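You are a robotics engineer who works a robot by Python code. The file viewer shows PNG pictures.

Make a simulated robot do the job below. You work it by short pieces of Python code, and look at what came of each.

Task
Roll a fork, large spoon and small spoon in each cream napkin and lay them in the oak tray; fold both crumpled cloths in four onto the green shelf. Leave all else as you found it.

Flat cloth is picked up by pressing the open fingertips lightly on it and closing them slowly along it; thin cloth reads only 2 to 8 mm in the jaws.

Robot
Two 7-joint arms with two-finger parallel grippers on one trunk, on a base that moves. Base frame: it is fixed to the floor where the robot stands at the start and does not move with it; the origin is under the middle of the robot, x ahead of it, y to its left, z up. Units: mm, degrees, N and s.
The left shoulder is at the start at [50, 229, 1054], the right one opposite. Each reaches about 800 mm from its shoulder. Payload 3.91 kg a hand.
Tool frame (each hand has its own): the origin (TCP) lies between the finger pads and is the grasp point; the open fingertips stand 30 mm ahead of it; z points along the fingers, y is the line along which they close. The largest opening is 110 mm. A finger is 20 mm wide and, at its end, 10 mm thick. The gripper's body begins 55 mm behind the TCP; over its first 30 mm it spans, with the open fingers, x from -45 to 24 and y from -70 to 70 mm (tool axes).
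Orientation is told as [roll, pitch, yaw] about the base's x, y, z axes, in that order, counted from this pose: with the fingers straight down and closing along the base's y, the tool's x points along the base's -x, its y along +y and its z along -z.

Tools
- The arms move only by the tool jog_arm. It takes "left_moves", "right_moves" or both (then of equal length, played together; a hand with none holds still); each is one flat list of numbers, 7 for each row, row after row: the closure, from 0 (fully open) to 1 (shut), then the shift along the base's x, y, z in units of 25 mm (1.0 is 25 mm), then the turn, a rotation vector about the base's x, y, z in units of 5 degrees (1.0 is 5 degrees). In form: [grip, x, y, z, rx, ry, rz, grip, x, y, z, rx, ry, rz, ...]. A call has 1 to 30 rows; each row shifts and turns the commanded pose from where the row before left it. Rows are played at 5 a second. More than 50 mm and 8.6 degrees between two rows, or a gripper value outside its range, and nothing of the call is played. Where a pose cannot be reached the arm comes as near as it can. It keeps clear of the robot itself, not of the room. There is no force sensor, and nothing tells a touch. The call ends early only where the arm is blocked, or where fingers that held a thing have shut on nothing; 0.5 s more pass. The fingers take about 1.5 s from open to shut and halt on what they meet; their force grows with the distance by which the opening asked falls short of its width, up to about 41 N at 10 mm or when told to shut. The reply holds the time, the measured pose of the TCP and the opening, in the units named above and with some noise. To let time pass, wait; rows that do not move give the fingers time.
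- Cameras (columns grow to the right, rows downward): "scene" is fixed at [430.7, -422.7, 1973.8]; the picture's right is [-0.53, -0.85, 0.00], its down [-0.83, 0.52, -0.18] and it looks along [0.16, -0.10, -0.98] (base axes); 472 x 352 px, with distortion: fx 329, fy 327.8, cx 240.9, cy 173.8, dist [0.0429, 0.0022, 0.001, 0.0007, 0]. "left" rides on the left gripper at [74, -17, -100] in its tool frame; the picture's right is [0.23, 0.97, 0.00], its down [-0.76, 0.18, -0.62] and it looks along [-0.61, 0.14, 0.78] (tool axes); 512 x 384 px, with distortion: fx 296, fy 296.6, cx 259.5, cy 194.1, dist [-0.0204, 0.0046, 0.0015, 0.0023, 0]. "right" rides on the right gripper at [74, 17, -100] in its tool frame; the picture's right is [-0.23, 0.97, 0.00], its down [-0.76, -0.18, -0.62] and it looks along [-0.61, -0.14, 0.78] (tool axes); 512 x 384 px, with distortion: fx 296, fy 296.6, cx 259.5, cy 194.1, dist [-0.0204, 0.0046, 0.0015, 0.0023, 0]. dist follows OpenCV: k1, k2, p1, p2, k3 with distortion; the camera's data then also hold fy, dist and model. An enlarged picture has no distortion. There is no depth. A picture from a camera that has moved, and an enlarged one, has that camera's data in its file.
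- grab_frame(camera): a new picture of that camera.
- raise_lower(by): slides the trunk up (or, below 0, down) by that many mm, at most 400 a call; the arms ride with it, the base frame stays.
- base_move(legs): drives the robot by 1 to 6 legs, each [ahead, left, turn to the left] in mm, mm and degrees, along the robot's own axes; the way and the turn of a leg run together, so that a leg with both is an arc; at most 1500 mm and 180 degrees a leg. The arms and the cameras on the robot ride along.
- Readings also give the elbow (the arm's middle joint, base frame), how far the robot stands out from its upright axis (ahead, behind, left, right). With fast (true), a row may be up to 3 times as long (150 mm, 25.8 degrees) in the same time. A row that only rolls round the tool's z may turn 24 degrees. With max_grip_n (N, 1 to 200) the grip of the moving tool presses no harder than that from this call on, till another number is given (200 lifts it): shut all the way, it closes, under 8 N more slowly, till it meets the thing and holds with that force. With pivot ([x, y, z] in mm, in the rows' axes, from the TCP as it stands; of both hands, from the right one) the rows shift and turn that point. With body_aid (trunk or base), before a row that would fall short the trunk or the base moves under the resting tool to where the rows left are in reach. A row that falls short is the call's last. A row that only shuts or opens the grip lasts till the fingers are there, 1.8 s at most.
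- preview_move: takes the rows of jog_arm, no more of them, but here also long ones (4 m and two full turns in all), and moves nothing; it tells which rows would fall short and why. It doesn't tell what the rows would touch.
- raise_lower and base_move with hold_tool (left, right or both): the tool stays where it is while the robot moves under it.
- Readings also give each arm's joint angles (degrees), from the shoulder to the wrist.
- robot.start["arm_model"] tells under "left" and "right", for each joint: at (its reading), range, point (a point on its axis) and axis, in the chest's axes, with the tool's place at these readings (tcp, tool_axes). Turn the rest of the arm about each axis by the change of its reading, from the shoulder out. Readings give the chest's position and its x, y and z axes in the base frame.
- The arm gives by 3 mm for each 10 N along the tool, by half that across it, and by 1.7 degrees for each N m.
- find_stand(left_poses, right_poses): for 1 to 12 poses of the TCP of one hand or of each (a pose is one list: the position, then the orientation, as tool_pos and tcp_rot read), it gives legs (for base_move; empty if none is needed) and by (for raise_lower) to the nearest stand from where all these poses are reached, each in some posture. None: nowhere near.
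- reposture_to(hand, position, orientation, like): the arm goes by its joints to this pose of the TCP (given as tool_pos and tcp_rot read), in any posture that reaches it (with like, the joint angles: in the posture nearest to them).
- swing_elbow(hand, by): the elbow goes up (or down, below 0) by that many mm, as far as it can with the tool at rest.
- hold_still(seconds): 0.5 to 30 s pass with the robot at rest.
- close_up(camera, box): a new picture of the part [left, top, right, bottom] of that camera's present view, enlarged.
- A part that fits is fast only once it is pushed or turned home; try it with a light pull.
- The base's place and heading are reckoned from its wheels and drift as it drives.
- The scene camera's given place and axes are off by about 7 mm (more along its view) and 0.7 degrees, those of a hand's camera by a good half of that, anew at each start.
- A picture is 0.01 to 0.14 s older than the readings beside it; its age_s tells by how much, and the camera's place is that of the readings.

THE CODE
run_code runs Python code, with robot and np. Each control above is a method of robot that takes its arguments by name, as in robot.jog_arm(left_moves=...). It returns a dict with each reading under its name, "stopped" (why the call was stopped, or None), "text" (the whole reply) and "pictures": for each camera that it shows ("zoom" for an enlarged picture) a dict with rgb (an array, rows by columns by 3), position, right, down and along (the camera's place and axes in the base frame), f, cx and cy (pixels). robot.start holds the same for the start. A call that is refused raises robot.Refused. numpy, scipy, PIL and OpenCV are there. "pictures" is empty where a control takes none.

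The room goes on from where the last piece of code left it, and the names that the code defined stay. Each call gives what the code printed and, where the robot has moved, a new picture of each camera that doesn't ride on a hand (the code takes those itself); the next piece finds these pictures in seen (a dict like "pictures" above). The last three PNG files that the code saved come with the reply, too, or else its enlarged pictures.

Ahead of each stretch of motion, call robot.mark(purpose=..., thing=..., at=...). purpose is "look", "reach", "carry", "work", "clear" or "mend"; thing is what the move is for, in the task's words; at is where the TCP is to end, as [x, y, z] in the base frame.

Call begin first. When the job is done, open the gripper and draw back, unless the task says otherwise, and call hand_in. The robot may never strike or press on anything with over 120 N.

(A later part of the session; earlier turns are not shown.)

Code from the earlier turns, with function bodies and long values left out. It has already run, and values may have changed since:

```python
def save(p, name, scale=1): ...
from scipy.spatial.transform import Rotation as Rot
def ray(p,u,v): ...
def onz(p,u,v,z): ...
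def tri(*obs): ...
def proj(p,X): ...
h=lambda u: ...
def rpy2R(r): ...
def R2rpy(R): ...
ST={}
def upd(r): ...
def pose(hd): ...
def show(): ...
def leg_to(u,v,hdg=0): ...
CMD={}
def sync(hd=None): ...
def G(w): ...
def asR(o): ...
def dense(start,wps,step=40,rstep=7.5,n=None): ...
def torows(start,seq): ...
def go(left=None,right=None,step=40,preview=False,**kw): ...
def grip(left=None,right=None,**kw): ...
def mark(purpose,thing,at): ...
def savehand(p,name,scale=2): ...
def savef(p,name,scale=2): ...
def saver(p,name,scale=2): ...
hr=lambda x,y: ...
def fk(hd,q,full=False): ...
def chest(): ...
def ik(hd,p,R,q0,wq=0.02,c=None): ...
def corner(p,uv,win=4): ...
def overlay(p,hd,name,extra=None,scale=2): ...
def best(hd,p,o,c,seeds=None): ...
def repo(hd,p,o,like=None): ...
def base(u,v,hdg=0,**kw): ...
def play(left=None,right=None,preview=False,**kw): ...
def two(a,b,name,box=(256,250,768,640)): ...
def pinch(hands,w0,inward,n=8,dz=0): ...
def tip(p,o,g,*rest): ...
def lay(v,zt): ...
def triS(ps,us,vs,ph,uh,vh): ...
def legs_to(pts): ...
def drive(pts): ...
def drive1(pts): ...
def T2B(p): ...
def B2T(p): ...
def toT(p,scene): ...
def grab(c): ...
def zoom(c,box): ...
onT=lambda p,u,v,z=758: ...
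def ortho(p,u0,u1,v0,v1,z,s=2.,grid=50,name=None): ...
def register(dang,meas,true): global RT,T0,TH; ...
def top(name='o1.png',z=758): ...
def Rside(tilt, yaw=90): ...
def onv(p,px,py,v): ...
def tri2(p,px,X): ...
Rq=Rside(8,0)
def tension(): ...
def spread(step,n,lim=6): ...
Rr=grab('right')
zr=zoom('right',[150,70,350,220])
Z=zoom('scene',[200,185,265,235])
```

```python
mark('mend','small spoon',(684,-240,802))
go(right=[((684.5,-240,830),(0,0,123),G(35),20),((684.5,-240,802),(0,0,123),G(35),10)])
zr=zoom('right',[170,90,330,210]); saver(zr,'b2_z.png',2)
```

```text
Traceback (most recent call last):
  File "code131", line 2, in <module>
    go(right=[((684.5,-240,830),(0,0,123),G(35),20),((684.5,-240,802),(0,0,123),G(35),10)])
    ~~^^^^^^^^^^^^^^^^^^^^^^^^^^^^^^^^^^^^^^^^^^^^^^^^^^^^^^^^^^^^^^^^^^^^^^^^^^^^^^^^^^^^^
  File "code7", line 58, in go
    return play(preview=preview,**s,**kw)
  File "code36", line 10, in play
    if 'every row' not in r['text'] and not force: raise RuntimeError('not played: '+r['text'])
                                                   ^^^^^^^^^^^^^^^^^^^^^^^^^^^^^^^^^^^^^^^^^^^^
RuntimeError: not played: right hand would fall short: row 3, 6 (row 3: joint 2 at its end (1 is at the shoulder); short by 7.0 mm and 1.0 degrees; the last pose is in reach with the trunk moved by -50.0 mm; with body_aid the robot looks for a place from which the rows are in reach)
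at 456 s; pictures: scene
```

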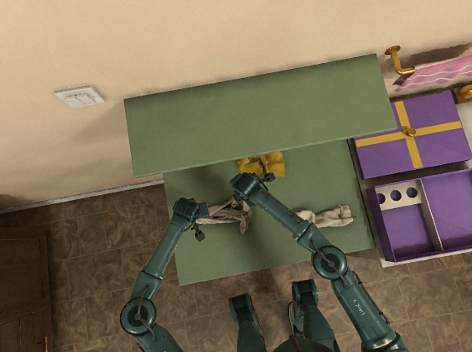

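```python
base(146,-329,1.8,hold_tool='both'); show()
zr=zoom('right',[150,70,350,220]); saver(zr,'b2_z0.png',2)
print(onT(zr,*hr(510,418),784))
```

```text
left [663.8 -88.2 805.6] [0.  0.1 0. ] w 2.3 q [94.4, 38.8, -108.7, 83.7, -84.5, 74.7, -138.4] elb [ 434.2   89.3 1073. ]
right [ 693.7 -275.7  860.7] [  0.2   0.2 119.8] w 44.6 q [93.7, -2.5, -99.6, 52.4, 98.8, -84.8, -63.5] elb [ 511.4 -511.9 1076. ]
base [ 147.  -328.4] 2.3 chest z 1060.2 t 457.6 stopped None out [610.0, 300.0, 480.0, 300.0]
[ 695.  -258.3  784. ]
at 458 s; pictures: scene, b2_z0.png
```

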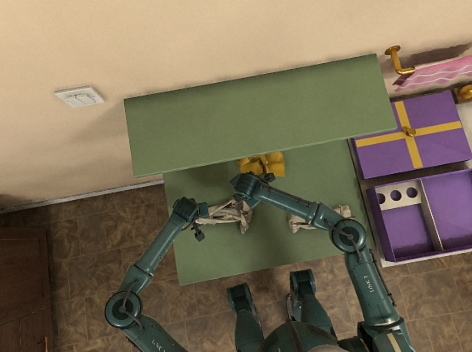

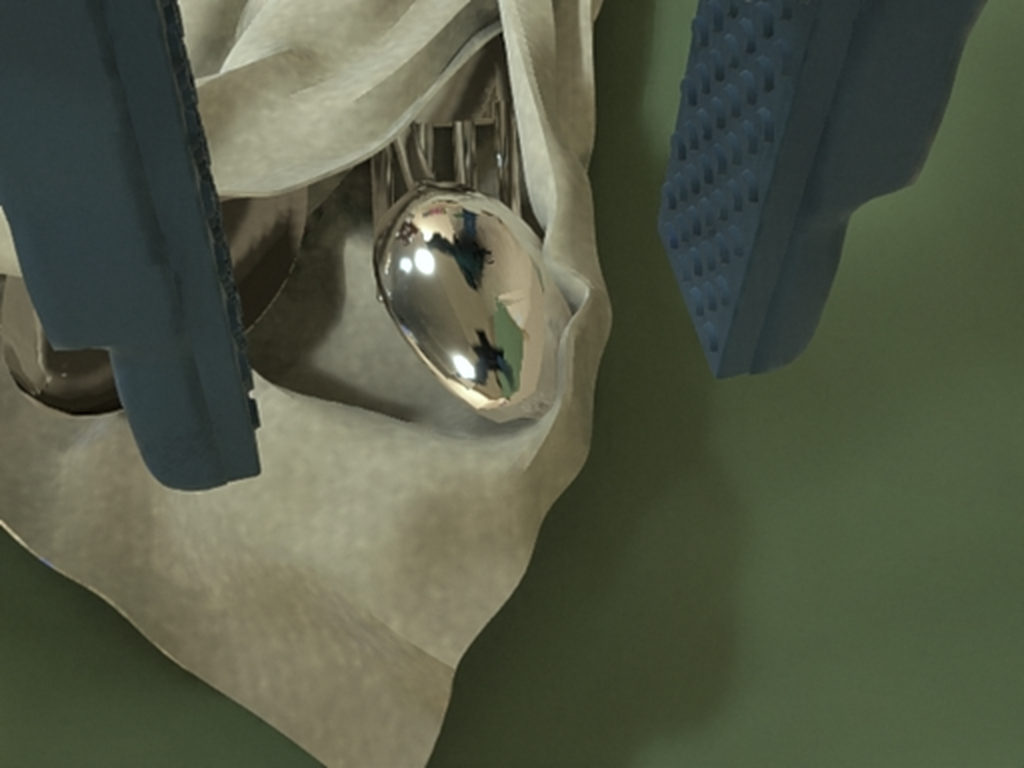

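```python
mark('mend','small spoon',(684,-240,802))
go(right=[((684.5,-240,830),(0,0,123),G(35),20),((684.5,-240,802),(0,0,123),G(35),10)])
zr=zoom('right',[170,90,330,210]); saver(zr,'b2_z.png',2)
```

```text
NOTE ["right joints allow a turn about the tool's z of: [240.0, -100.0]"]
right at [ 685.2 -240.2  802.4] [  0.   -0.3 123. ] w 34.6 err [ 0.7 -0.2  0.4] 0.3
at 459 s; pictures: scene, b2_z.png
```

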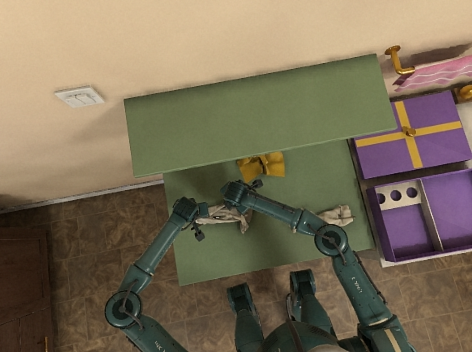

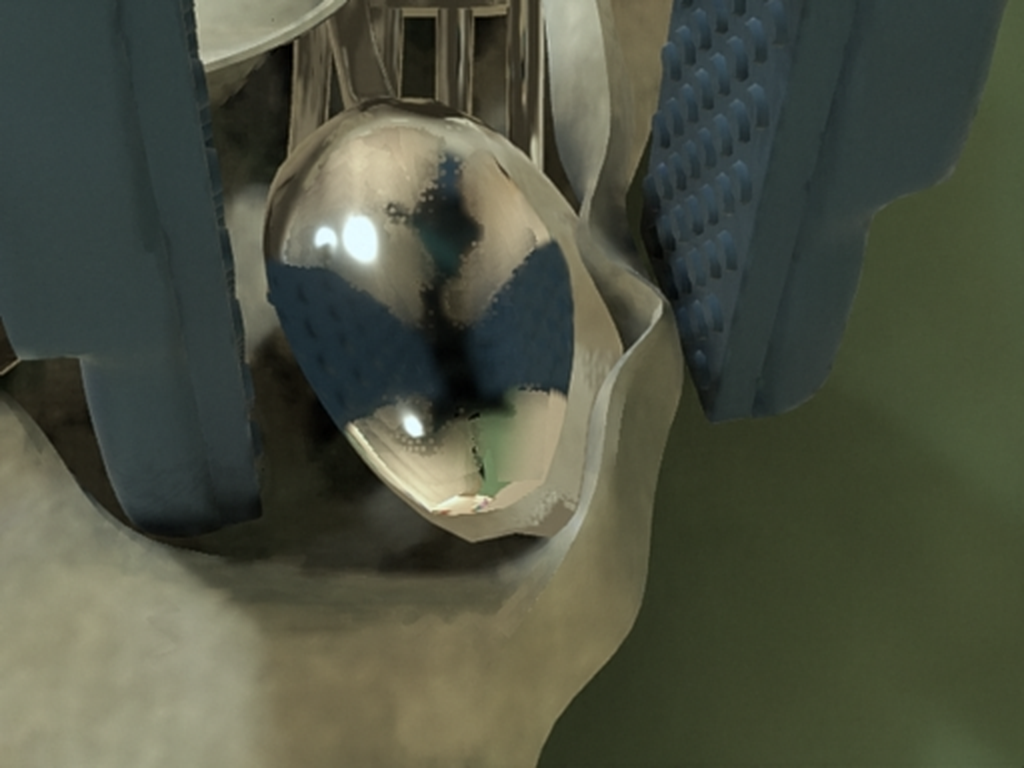

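```python
cdir=np.array([0.839,0.545,0]); c0=np.array([685.,-241,802])
go(right=[(c0+[0,0,17],(0,0,123),G(33),12),(c0-6.5*cdir+[0,0,17],(0,0,123),G(31),8),(c0-6.5*cdir+[0,0,7],(0,0,123),G(31),6),(c0-4.5*cdir+[0,0,-2],(0,0,123),G(34),6)])
zr=zoom('right',[170,90,330,210]); saver(zr,'b3_z.png',2)
```

```text
NOTE ["right joints allow a turn about the tool's z of: [240.0, -100.0]"]
right at [ 681.3 -243.5  800.6] [ -0.1  -0.3 123. ] w 27.1 err [ 0.1 -0.   0.6] 0.3
at 461 s; pictures: scene, b3_z.png
```

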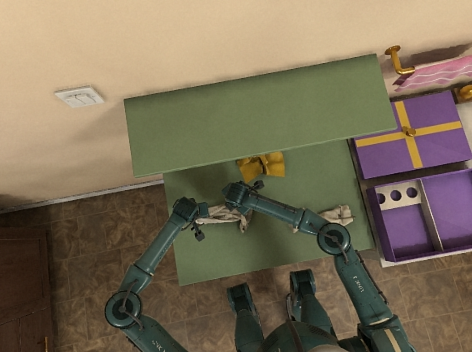

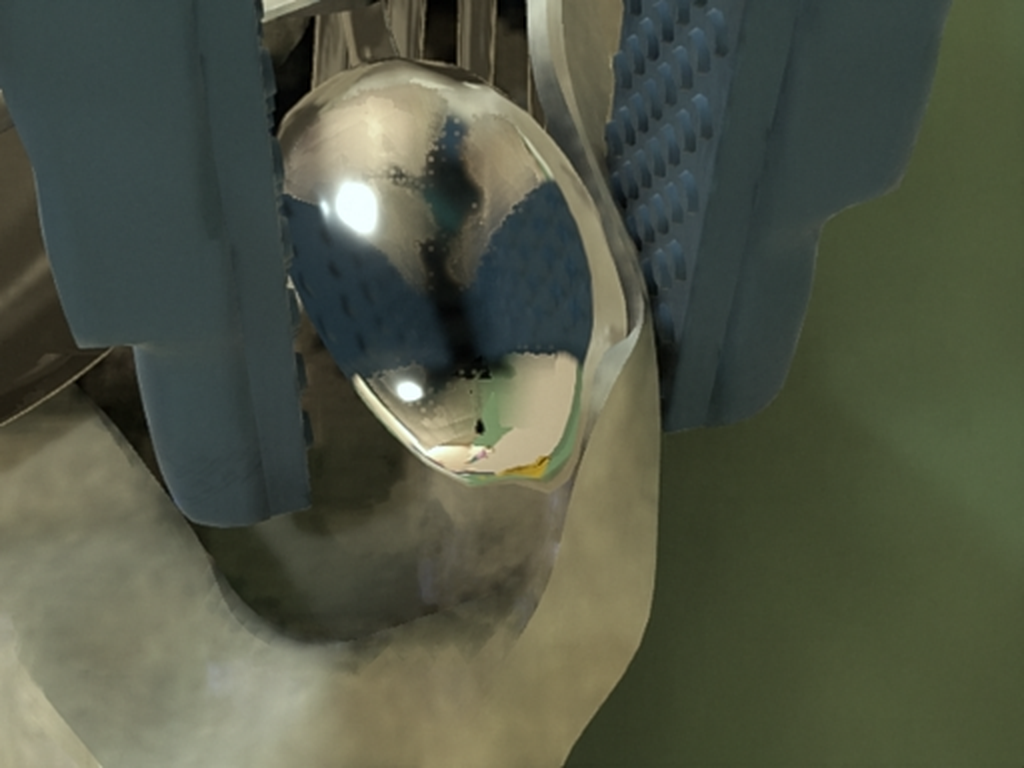

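```python
o=(0,0,123)
mark('mend','cream napkin',(686,-293,790))
go(right=[((682,-243,803),o,G(36),3),((683,-246,828),o,G(40),15),((686,-292,820),o,G(42),25),((686,-293,790.5),o,G(42),12)])
pinch(['right'],42,{})
go(right=[((700,-290,810),o,1.0,15),((735,-255,818),o,1.0,15),((752,-215,805),o,1.0,15)])
Rr=grab('right');saver(Rr,'b4_R.png')
Z=zoom('scene',[185,175,285,250]); ortho(Z,560,780,-350,-20,775,3,grid=20,name='b4_top.png')
```

```text
NOTE ["right joints allow a turn about the tool's z of: [240.0, -100.0]"]
right at [ 686.2 -293.4  792.4] [  0.   -0.2 123. ] w 40.9 err [ 0.2 -0.4  1.9] 0.2
NOTE ["right joints allow a turn about the tool's z of: [240.0, -100.0]"]
right at [ 685.7 -293.6  792.5] [  0.2  -0.1 122.8] w 2.0 err [-0.3 -0.6  2. ] 0.3
Traceback (most recent call last):
  File "code135", line 5, in <module>
    go(right=[((700,-290,810),o,1.0,15),((735,-255,818),o,1.0,15),((752,-215,805),o,1.0,15)])
    ~~^^^^^^^^^^^^^^^^^^^^^^^^^^^^^^^^^^^^^^^^^^^^^^^^^^^^^^^^^^^^^^^^^^^^^^^^^^^^^^^^^^^^^^^
  File "code7", line 58, in go
    return play(preview=preview,**s,**kw)
  File "code36", line 10, in play
    if 'every row' not in r['text'] and not force: raise RuntimeError('not played: '+r['text'])
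                                                   ^^^^^^^^^^^^^^^^^^^^^^^^^^^^^^^^^^^^^^^^^^^^
RuntimeError: not played: right hand would fall short: row 6, 7, 8 (row 6: joint 2 at its end (1 is at the shoulder); short by 15.0 mm and 0.0 degrees; no clear posture reaches the last pose from here; it does with the base 100.0 mm ahead and 0.0 to the left; it does with the tool turned by [4.0, -30.0, 0.0] degrees about the base axes; with body_aid the robot looks for a place from which the rows are in reach)
at 481 s; pictures: scene
```

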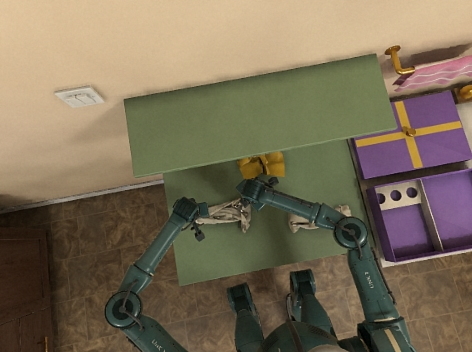

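```python
def lean(yaw,fwd=0,left=0):
    # fingers leaned toward +u by fwd and toward +v by left
    return Rot.from_rotvec(np.radians([left,-fwd,0])).as_matrix()@asR((0,0,yaw))
go(right=[tip((700,-290,782),lean(123,5),1.0,15),tip((735,-255,790),lean(123,14,5),1.0,15),tip((752,-215,776),lean(123,20,10),1.0,15)])
Rr=grab('right');saver(Rr,'b4_R.png')
Z=zoom('scene',[185,175,285,250]); ortho(Z,560,780,-350,-20,775,3,grid=20,name='b4_top.png')
```

```text
NOTE ["right joints allow a turn about the tool's z of: [230.0, -110.0]"]
right at [ 741.8 -220.1  804.2] [-22.2   2.6 122.3] w 2.0 err [0.  0.  0.5] 0.3
at 486 s; pictures: scene, b4_R.png, b4_top.png
```

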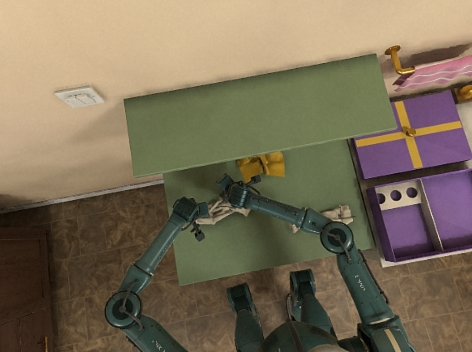

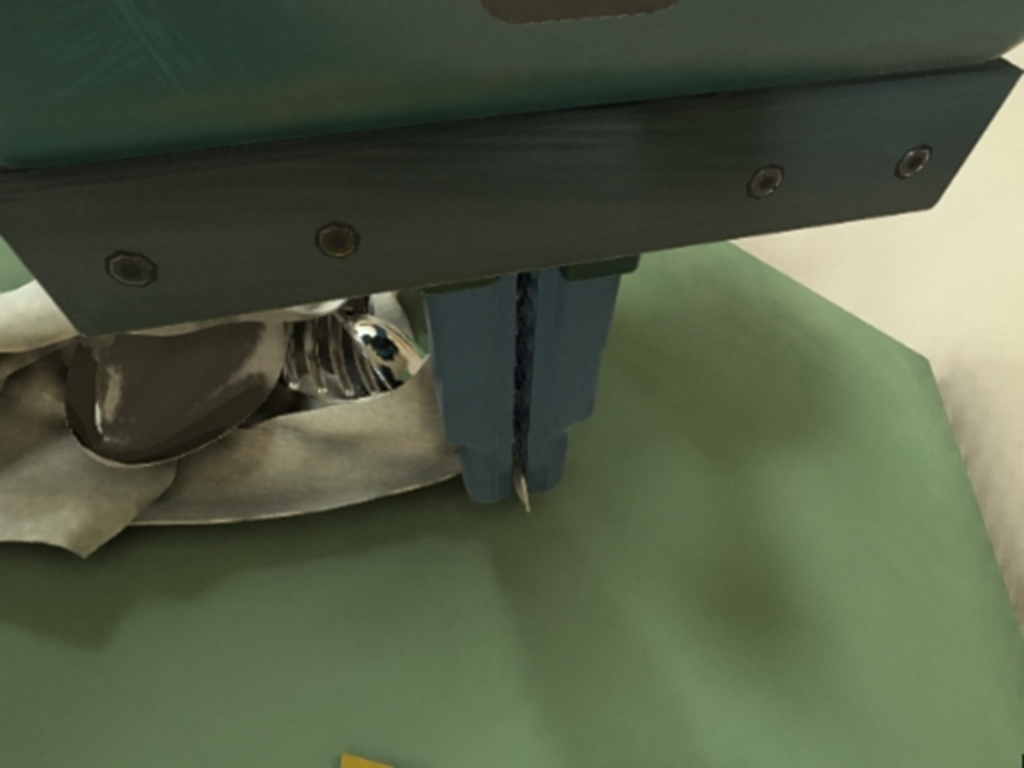

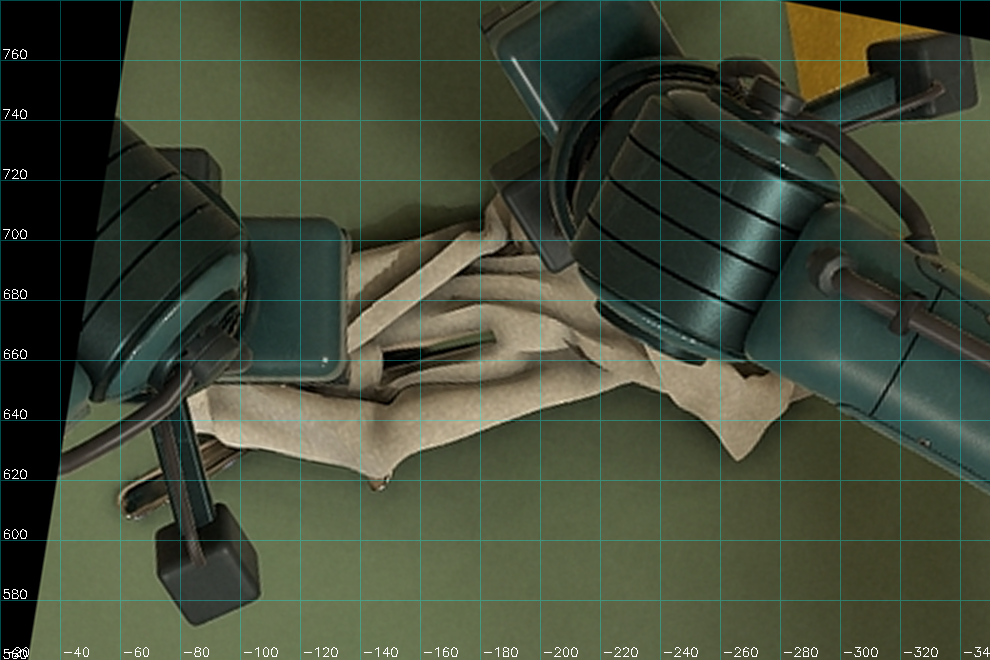

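```python
mark('mend','cutlery',(705,-265,860))
go(right=[tip((756,-205,770),lean(123,20,10),1.0,8),tip((756,-205,770),lean(123,20,10),G(25),1),tip((745,-215,810),lean(120,16,8),G(35),20),tip((700,-255,828),lean(110,0,5),G(48),25)])
Rr=grab('right');saver(Rr,'b5_R.png')
zr=zoom('right',[150,50,370,215]); saver(zr,'b5_z.png',2)
Z=zoom('scene',[185,175,285,250]); ortho(Z,560,780,-350,-20,775,3,grid=20,name='b5_top.png')
```

```text
NOTE ["right joints allow a turn about the tool's z of: [230.0, -110.0]"]
right at [ 699.7 -258.   857.9] [ -1.7  -4.7 109.9] w 47.9 err [-0.3 -0.4  0. ] 0.2
at 490 s; pictures: scene, b5_R.png, b5_z.png, b5_top.png
```

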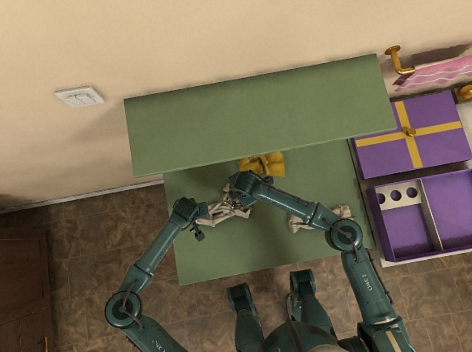

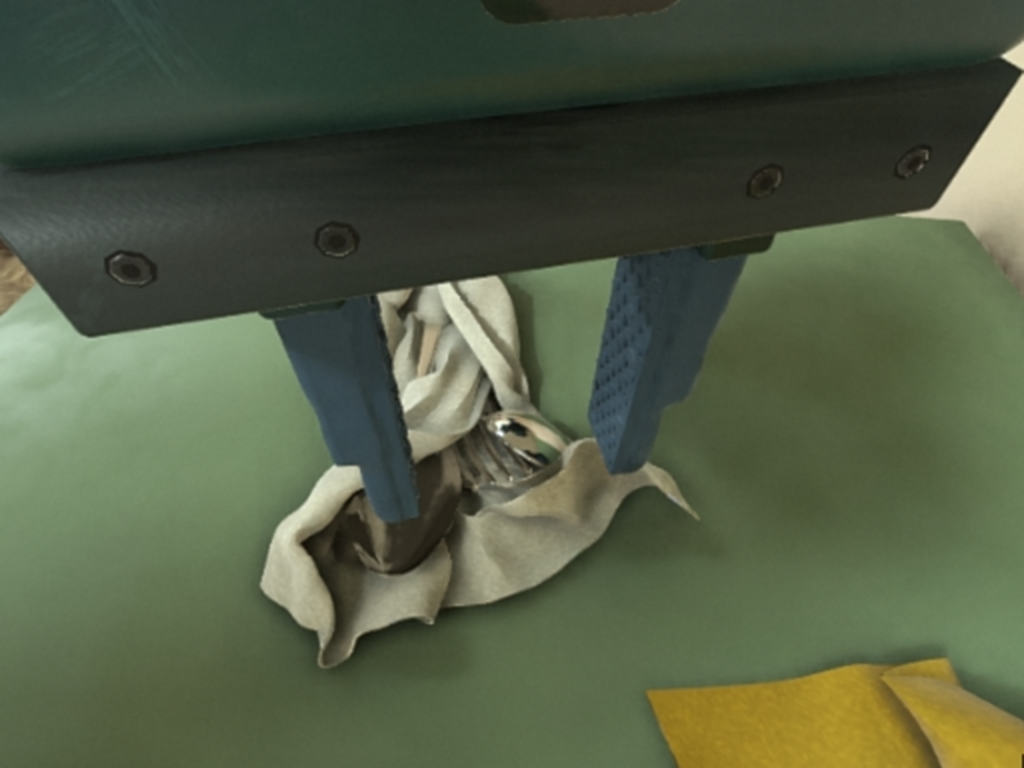

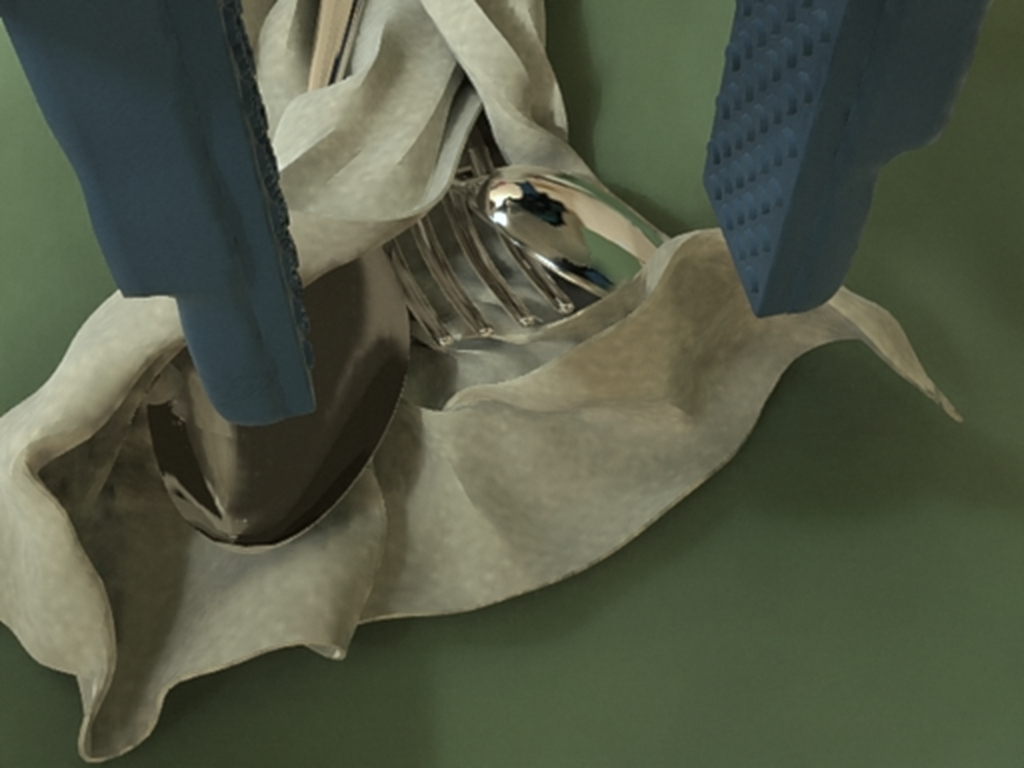

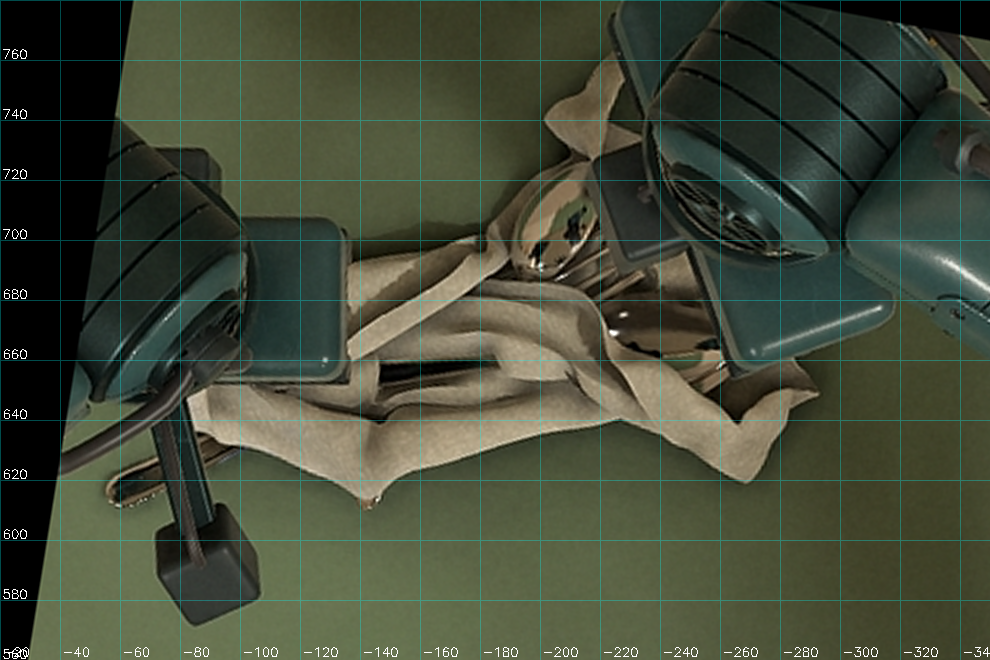

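```python
print('small neck',tri2(zr,hr(487,182),(688,-195,775)))
print('small far rim',tri2(zr,hr(590,175),(715,-195,775)))
print('handle mid',tri2(zr,hr(322,88),(658,-185,775)))
for nm,(x,y) in dict(sneck=(487,182),sfar=(595,178),snear=(530,258),stip=(645,275),t1=(445,342),t4=(570,312),Ltip=(240,543),LR=(408,360),LL=(150,420),wallL=(30,465)).items():
    print(nm,[onT(zr,*hr(x,y),z).round() for z in (765,775,785)])
Z2=zoom('scene',[215,185,255,220]); ortho(Z2,630,750,-300,-160,775,7,grid=20,name='b5_top2.png')
```

```text
small neck (array([ 689.4, -194.6,  772.6]), np.float64(1.1))
small far rim (array([ 706.7, -196.5,  779.2]), np.float64(7.9))
handle mid (array([ 659.5, -184.4,  781.1]), np.float64(2.1))
sneck [array([ 689., -188.,  765.]), array([ 690., -197.,  775.]), array([ 691., -205.,  785.])]
sfar [array([ 707., -185.,  765.]), array([ 707., -193.,  775.]), array([ 708., -202.,  785.])]
snear [array([ 698., -204.,  765.]), array([ 698., -211.,  775.]), array([ 699., -219.,  785.])]
stip [array([ 717., -205.,  765.]), array([ 717., -212.,  775.]), array([ 716., -220.,  785.])]
t1 [array([ 686., -222.,  765.]), array([ 687., -229.,  775.]), array([ 689., -235.,  785.])]
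t4 [array([ 705., -214.,  765.]), array([ 706., -221.,  775.]), array([ 706., -228.,  785.])]
Ltip [array([ 662., -259.,  765.]), array([ 665., -264.,  775.]), array([ 667., -268.,  785.])]
LR [array([ 681., -226.,  765.]), array([ 682., -232.,  775.]), array([ 684., -239.,  785.])]
LL [array([ 644., -242.,  765.]), array([ 647., -247.,  775.]), array([ 651., -252.,  785.])]
wallL [array([ 628., -251.,  765.]), array([ 633., -256.,  775.]), array([ 637., -261.,  785.])]
at 492 s; pictures: b5_top2.png
```

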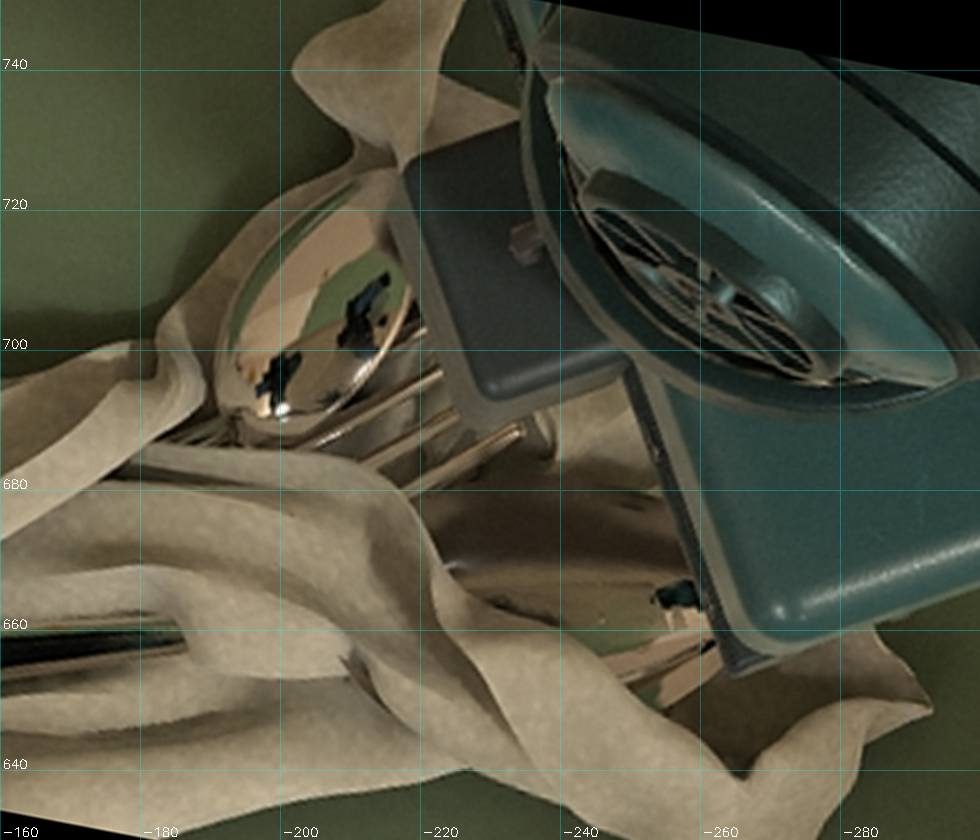

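```python
o=(0,0,93)
mark('mend','large spoon',(665,-250,798))
go(right=[((668,-254,835),o,G(14),15),((666,-251,811),o,G(12),10),((665.5,-251,810),o,G(52),0.3),((665.5,-250,798),o,G(52),6)])
zr=zoom('right',[130,60,370,240]); saver(zr,'b6_z.png',2)
```

```text
NOTE ["right joints allow a turn about the tool's z of: [200.0, -140.0]"]
right at [ 665.4 -250.   798. ] [-0.1 -0.  92.9] w 51.8 err [-0.1 -0.   0. ] 0.1
at 496 s; pictures: scene, b6_z.png
```

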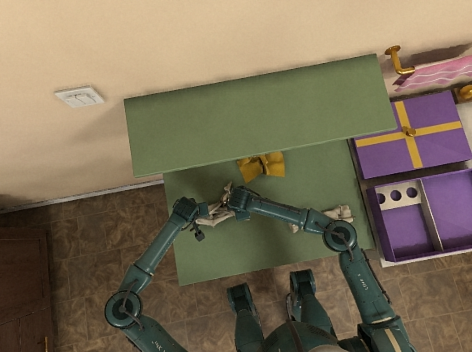

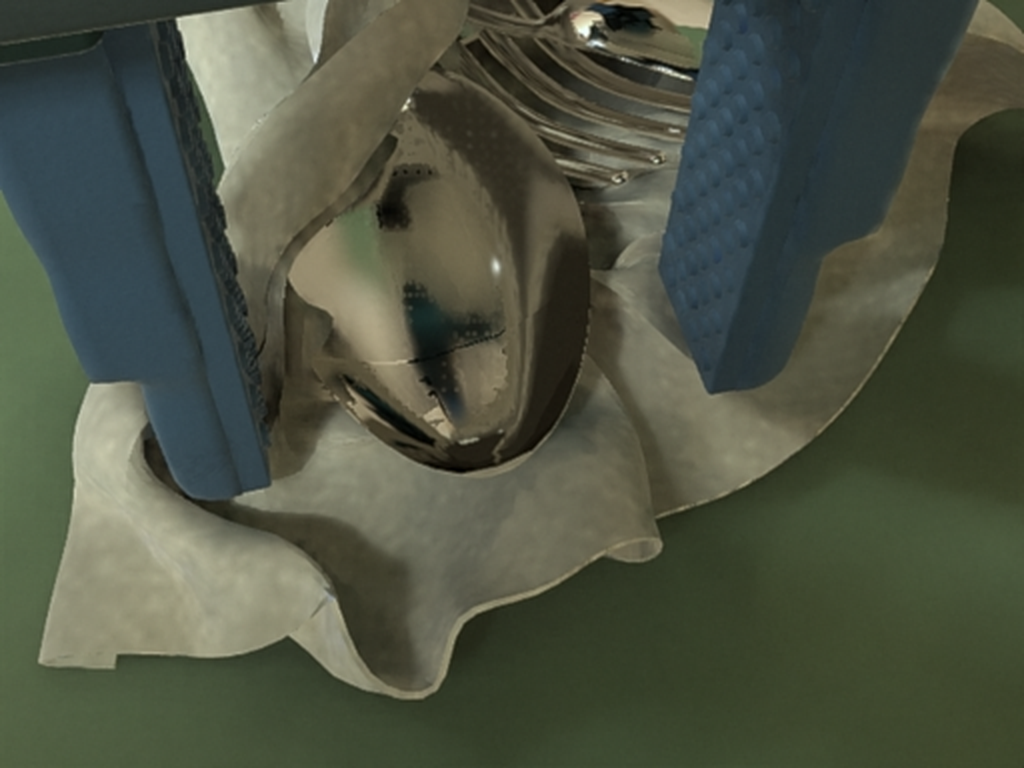

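```python
grip(right=1.0,max_grip_n=25)
zr=zoom('right',[130,60,370,240]); saver(zr,'b7_z0.png',2)
if ST['right_gripper_width']>8:
    go(right=[((665,-262,808),o,1.0,10),((664,-290,812),o,1.0,10)])
    print(tension())
    Rr=grab('right');saver(Rr,'b7_R.png')
    Z=zoom('scene',[185,175,285,250]); ortho(Z,560,780,-350,-20,775,3,grid=20,name='b7_top.png')
```

```text
NOTE ["right joints allow a turn about the tool's z of: [200.0, -140.0]"]
right at [ 665.3 -250.1  802.9] [ 0.2 -0.5 92.7] w 7.3 err [-0.2 -0.1  4.9] 0.6
at 498 s; pictures: scene, b7_z0.png
```

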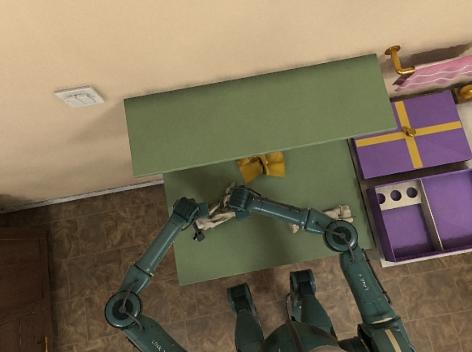

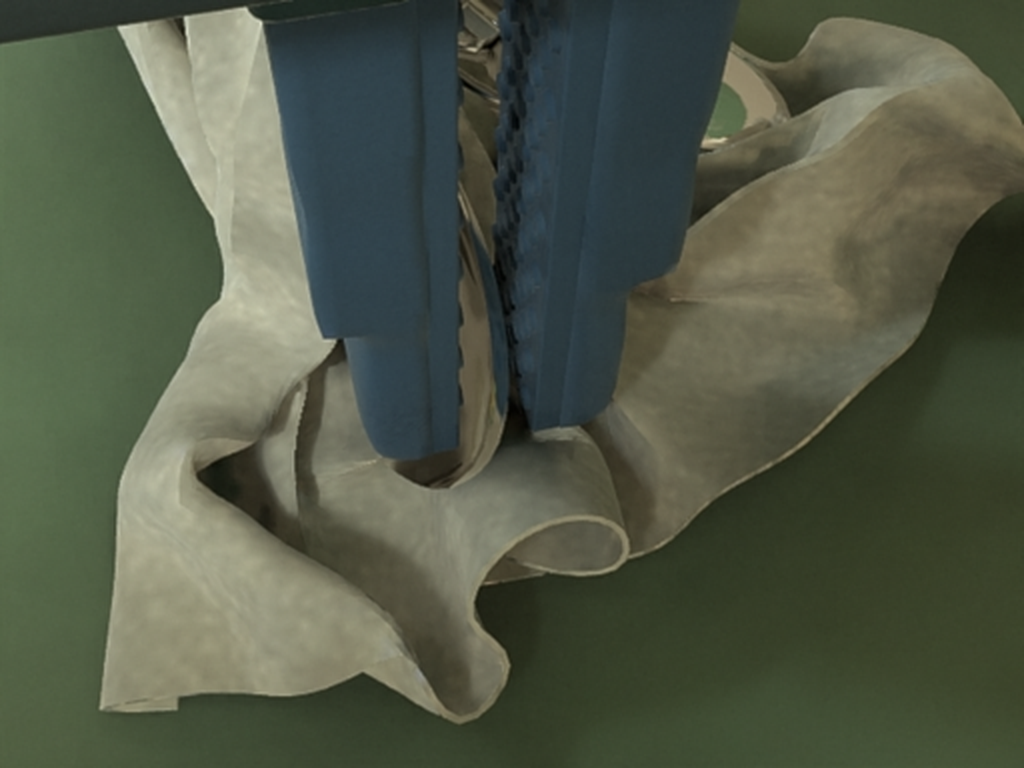

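```python
go(right=[((665,-254,812),o,1.0,10),((664,-290,818),o,1.0,10)],max_grip_n=40)
print(tension())
Rr=grab('right');saver(Rr,'b7_R.png')
Z=zoom('scene',[185,175,285,250]); ortho(Z,560,780,-350,-20,775,3,grid=20,name='b7_top.png')
```

```text
NOTE ["right joints allow a turn about the tool's z of: [200.0, -140.0]"]
right at [ 663.5 -285.9  818.4] [-0.2 -0.4 91.9] w 5.9 err [-0.5  4.1  0.4] 1.2
8.434210215406925
at 502 s; pictures: scene, b7_R.png, b7_top.png
```

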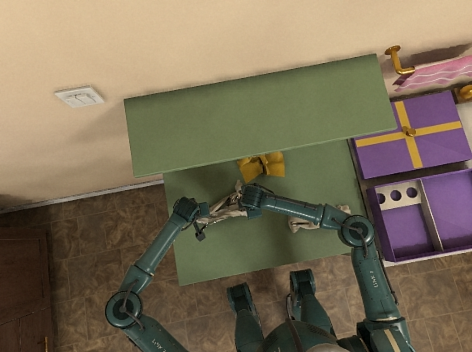

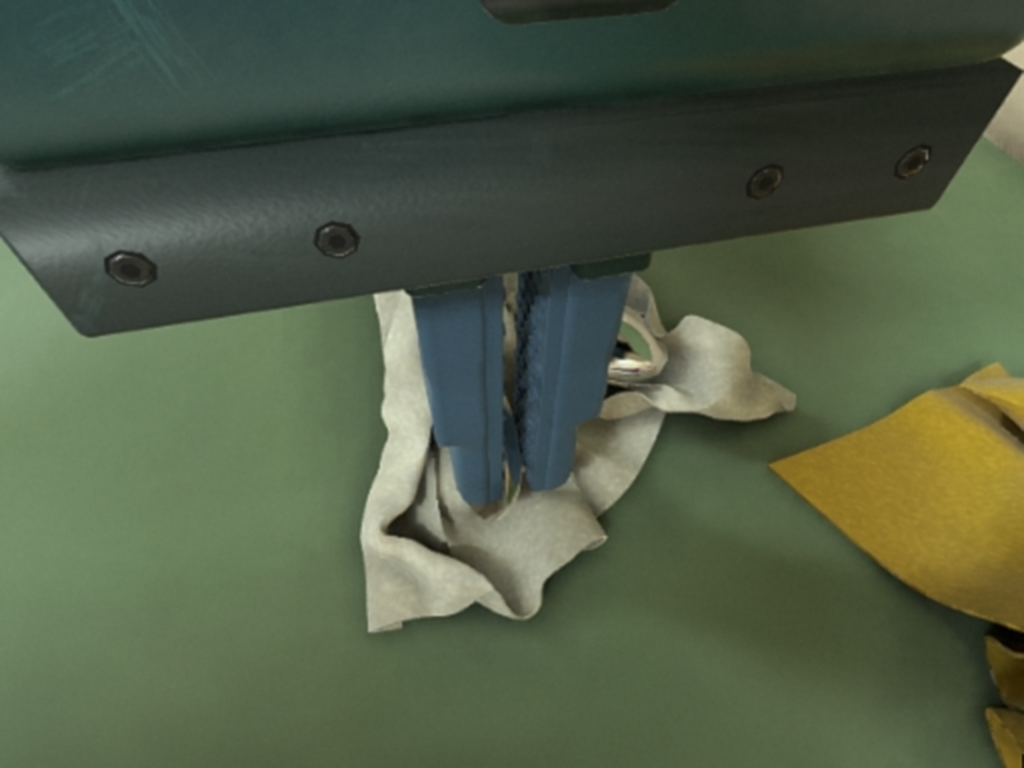

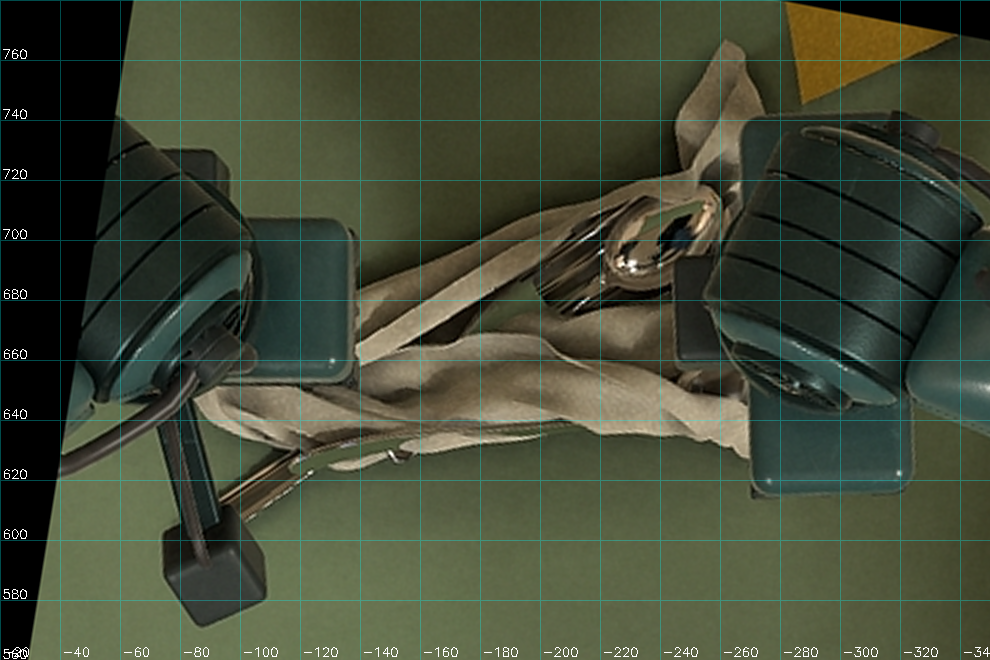

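```python
L=grab('left');saver(L,'b8_L0.png')
upd(robot.hold_still(seconds=2)); print(tension())
Z=zoom('scene',[200,190,260,235]); ortho(Z,580,740,-290,-70,775,4.5,grid=20,name='b8_top.png')
zr=zoom('right',[170,90,330,210]); saver(zr,'b8_z.png',2)
```

```text
5.785147951327728
at 509 s; pictures: scene, b8_L0.png, b8_top.png, b8_z.png
```

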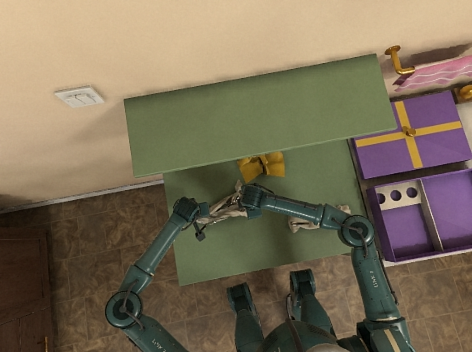

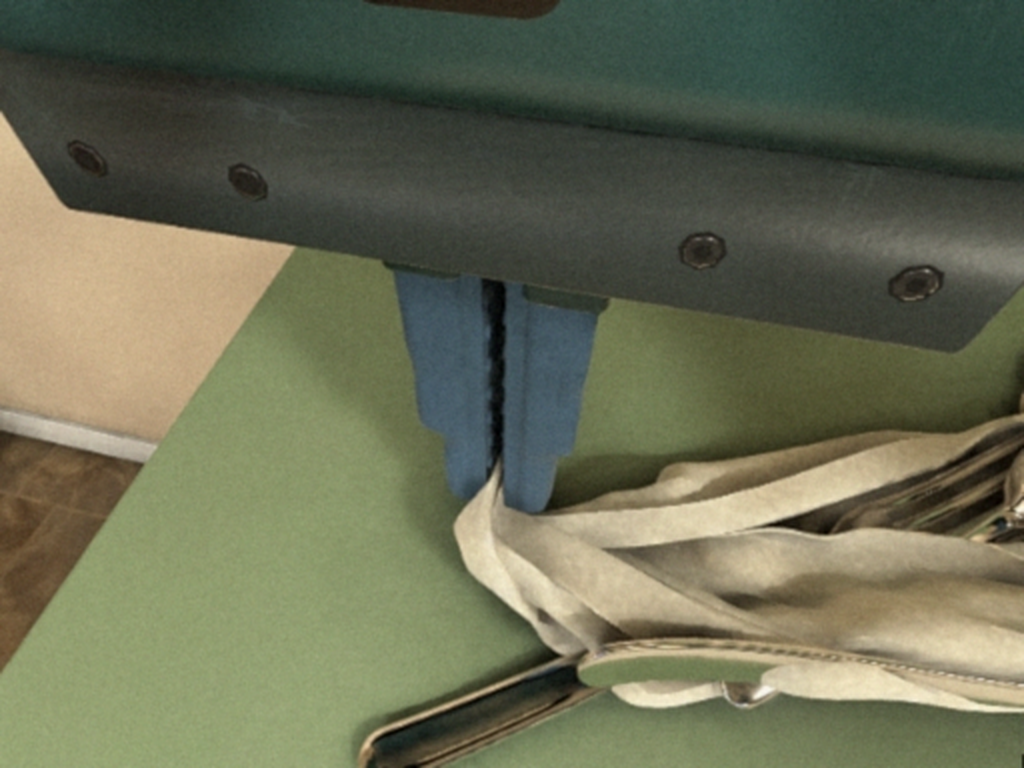

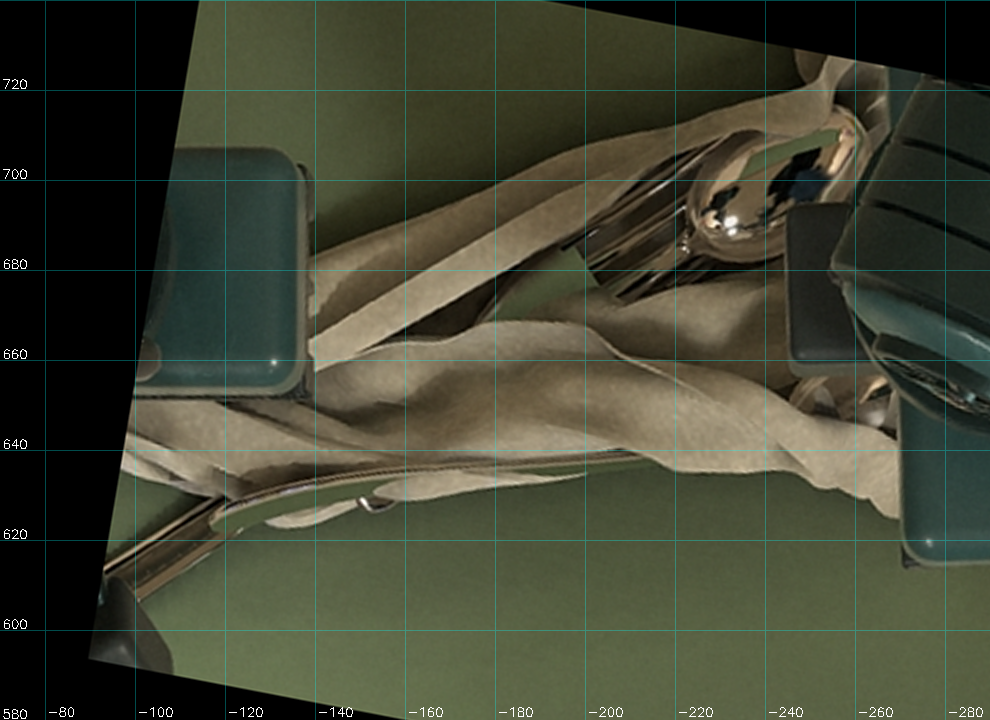

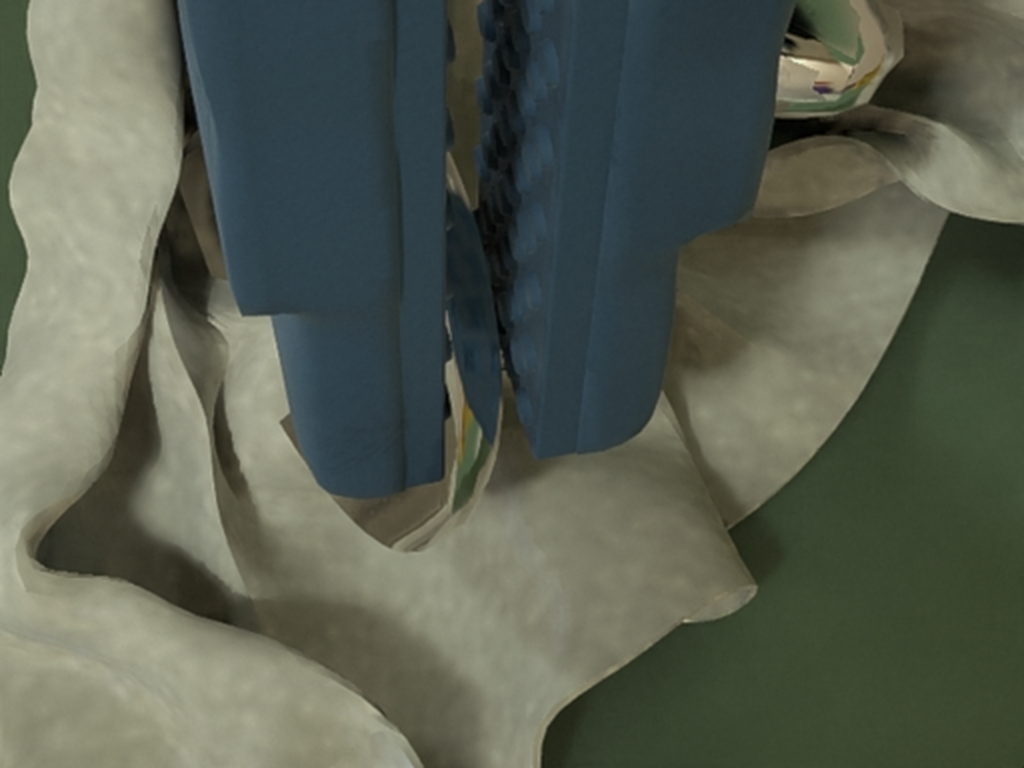

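```python
import io,contextlib
def spread(step,n,lim=6,hd='right',d=None):
    ot='left' if hd=='right' else 'right'
    for i in range(n):
        p,R,g=CMD[hd]; dd=np.array(d,float) if d is not None else p-CMD[ot][0]; dd=dd/np.linalg.norm(dd)
        with contextlib.redirect_stdout(io.StringIO()):
            play(**{hd:[(p+dd*step*k/3,R,g) for k in (1,2,3)]})
        t=tension(); print('sep',np.linalg.norm(pose('left')[0]-pose('right')[0]).round(),'tension mm',round(t,1),'w',ST['left_gripper_width'],ST['right_gripper_width'])
        if t>lim: break
spread(8,8,12.5,d=(0,-1,0.05))
Z=zoom('scene',[200,185,280,240]); ortho(Z,580,760,-340,-70,775,3.7,grid=20,name='b9_top.png')
zr=zoom('right',[150,70,350,220]); saver(zr,'b9_z.png',2)
L=grab('left');saver(L,'b9_L.png')
```

```text
sep 202.0 tension mm 8.2 w 2.3 5.9
sep 207.0 tension mm 11.6 w 2.6 5.9
sep 215.0 tension mm 10.9 w 2.6 5.9
sep 219.0 tension mm 14.8 w 2.6 5.9
at 516 s; pictures: scene, b9_top.png, b9_z.png, b9_L.png
```

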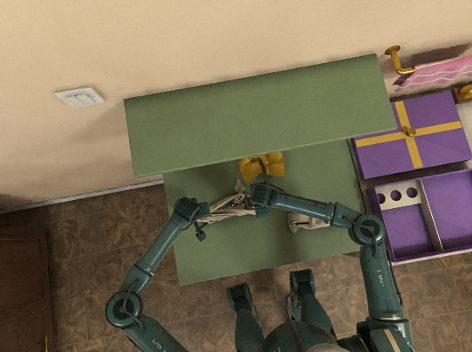

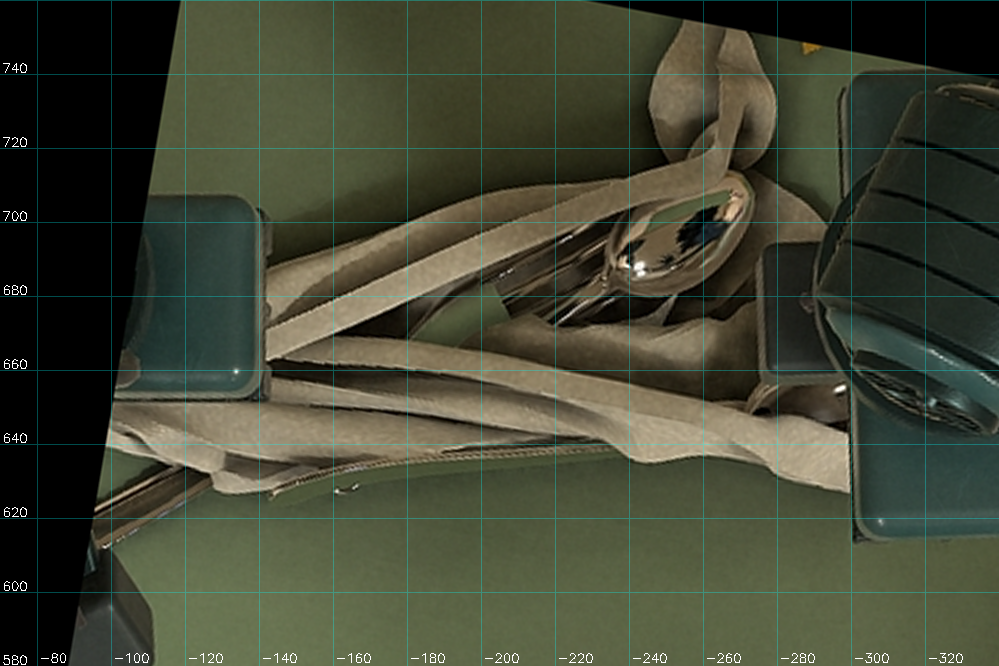

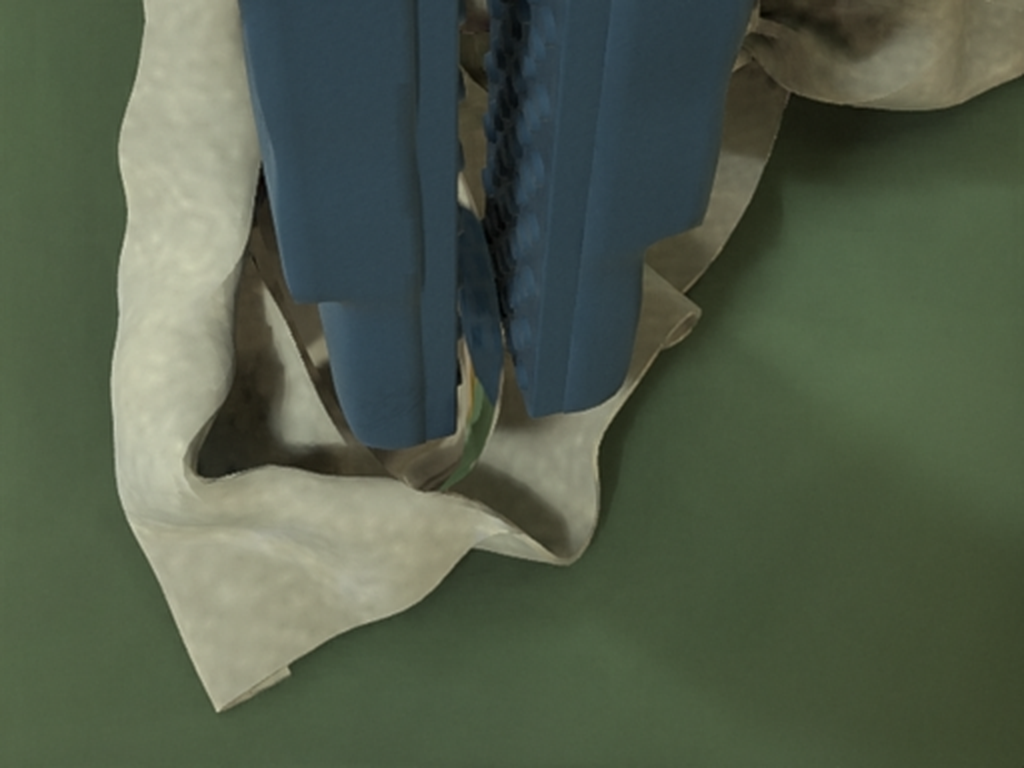

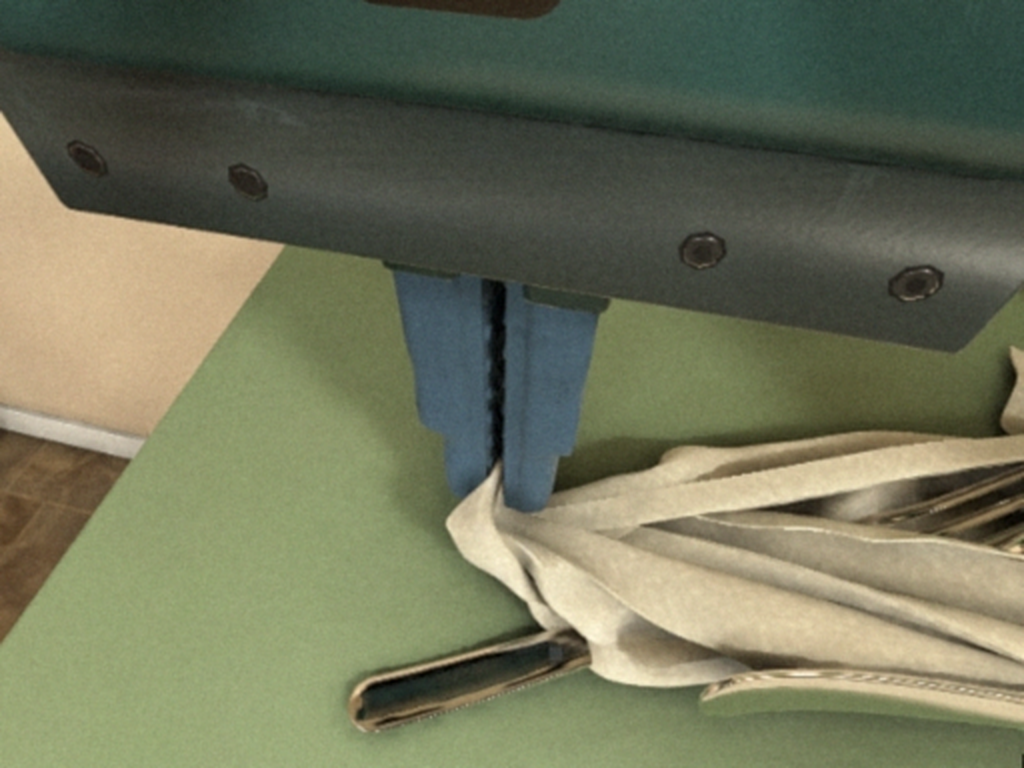

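```python
p,R,g=CMD['right']; print(tension())
def rotv(a): return Rot.from_rotvec(np.radians([0,a,0])).as_matrix()
piv=p+R[:,2]*32
seq=[]
for a in (-7,-14,-21,-14,-7,0,7,14,7,0):
    Rn=rotv(a)@R; seq.append((piv-Rn[:,2]*32,Rn,g))
play(right=seq); print(tension())
Z=zoom('scene',[200,185,280,240]); ortho(Z,580,760,-340,-70,775,3.7,grid=20,name='c1_top.png')
zr=zoom('right',[150,70,350,220]); saver(zr,'c1_z.png',2)
```

```text
14.83313379356904
NOTE ["right joints allow a turn about the tool's z of: [200.0, -140.0]"]
right at [ 663.2 -315.9  819.2] [-0.2 -0.8 92.2] w 5.9 err [-0.8  6.1 -0.4] 1.1
12.817536492828328
at 519 s; pictures: scene, c1_top.png, c1_z.png
```

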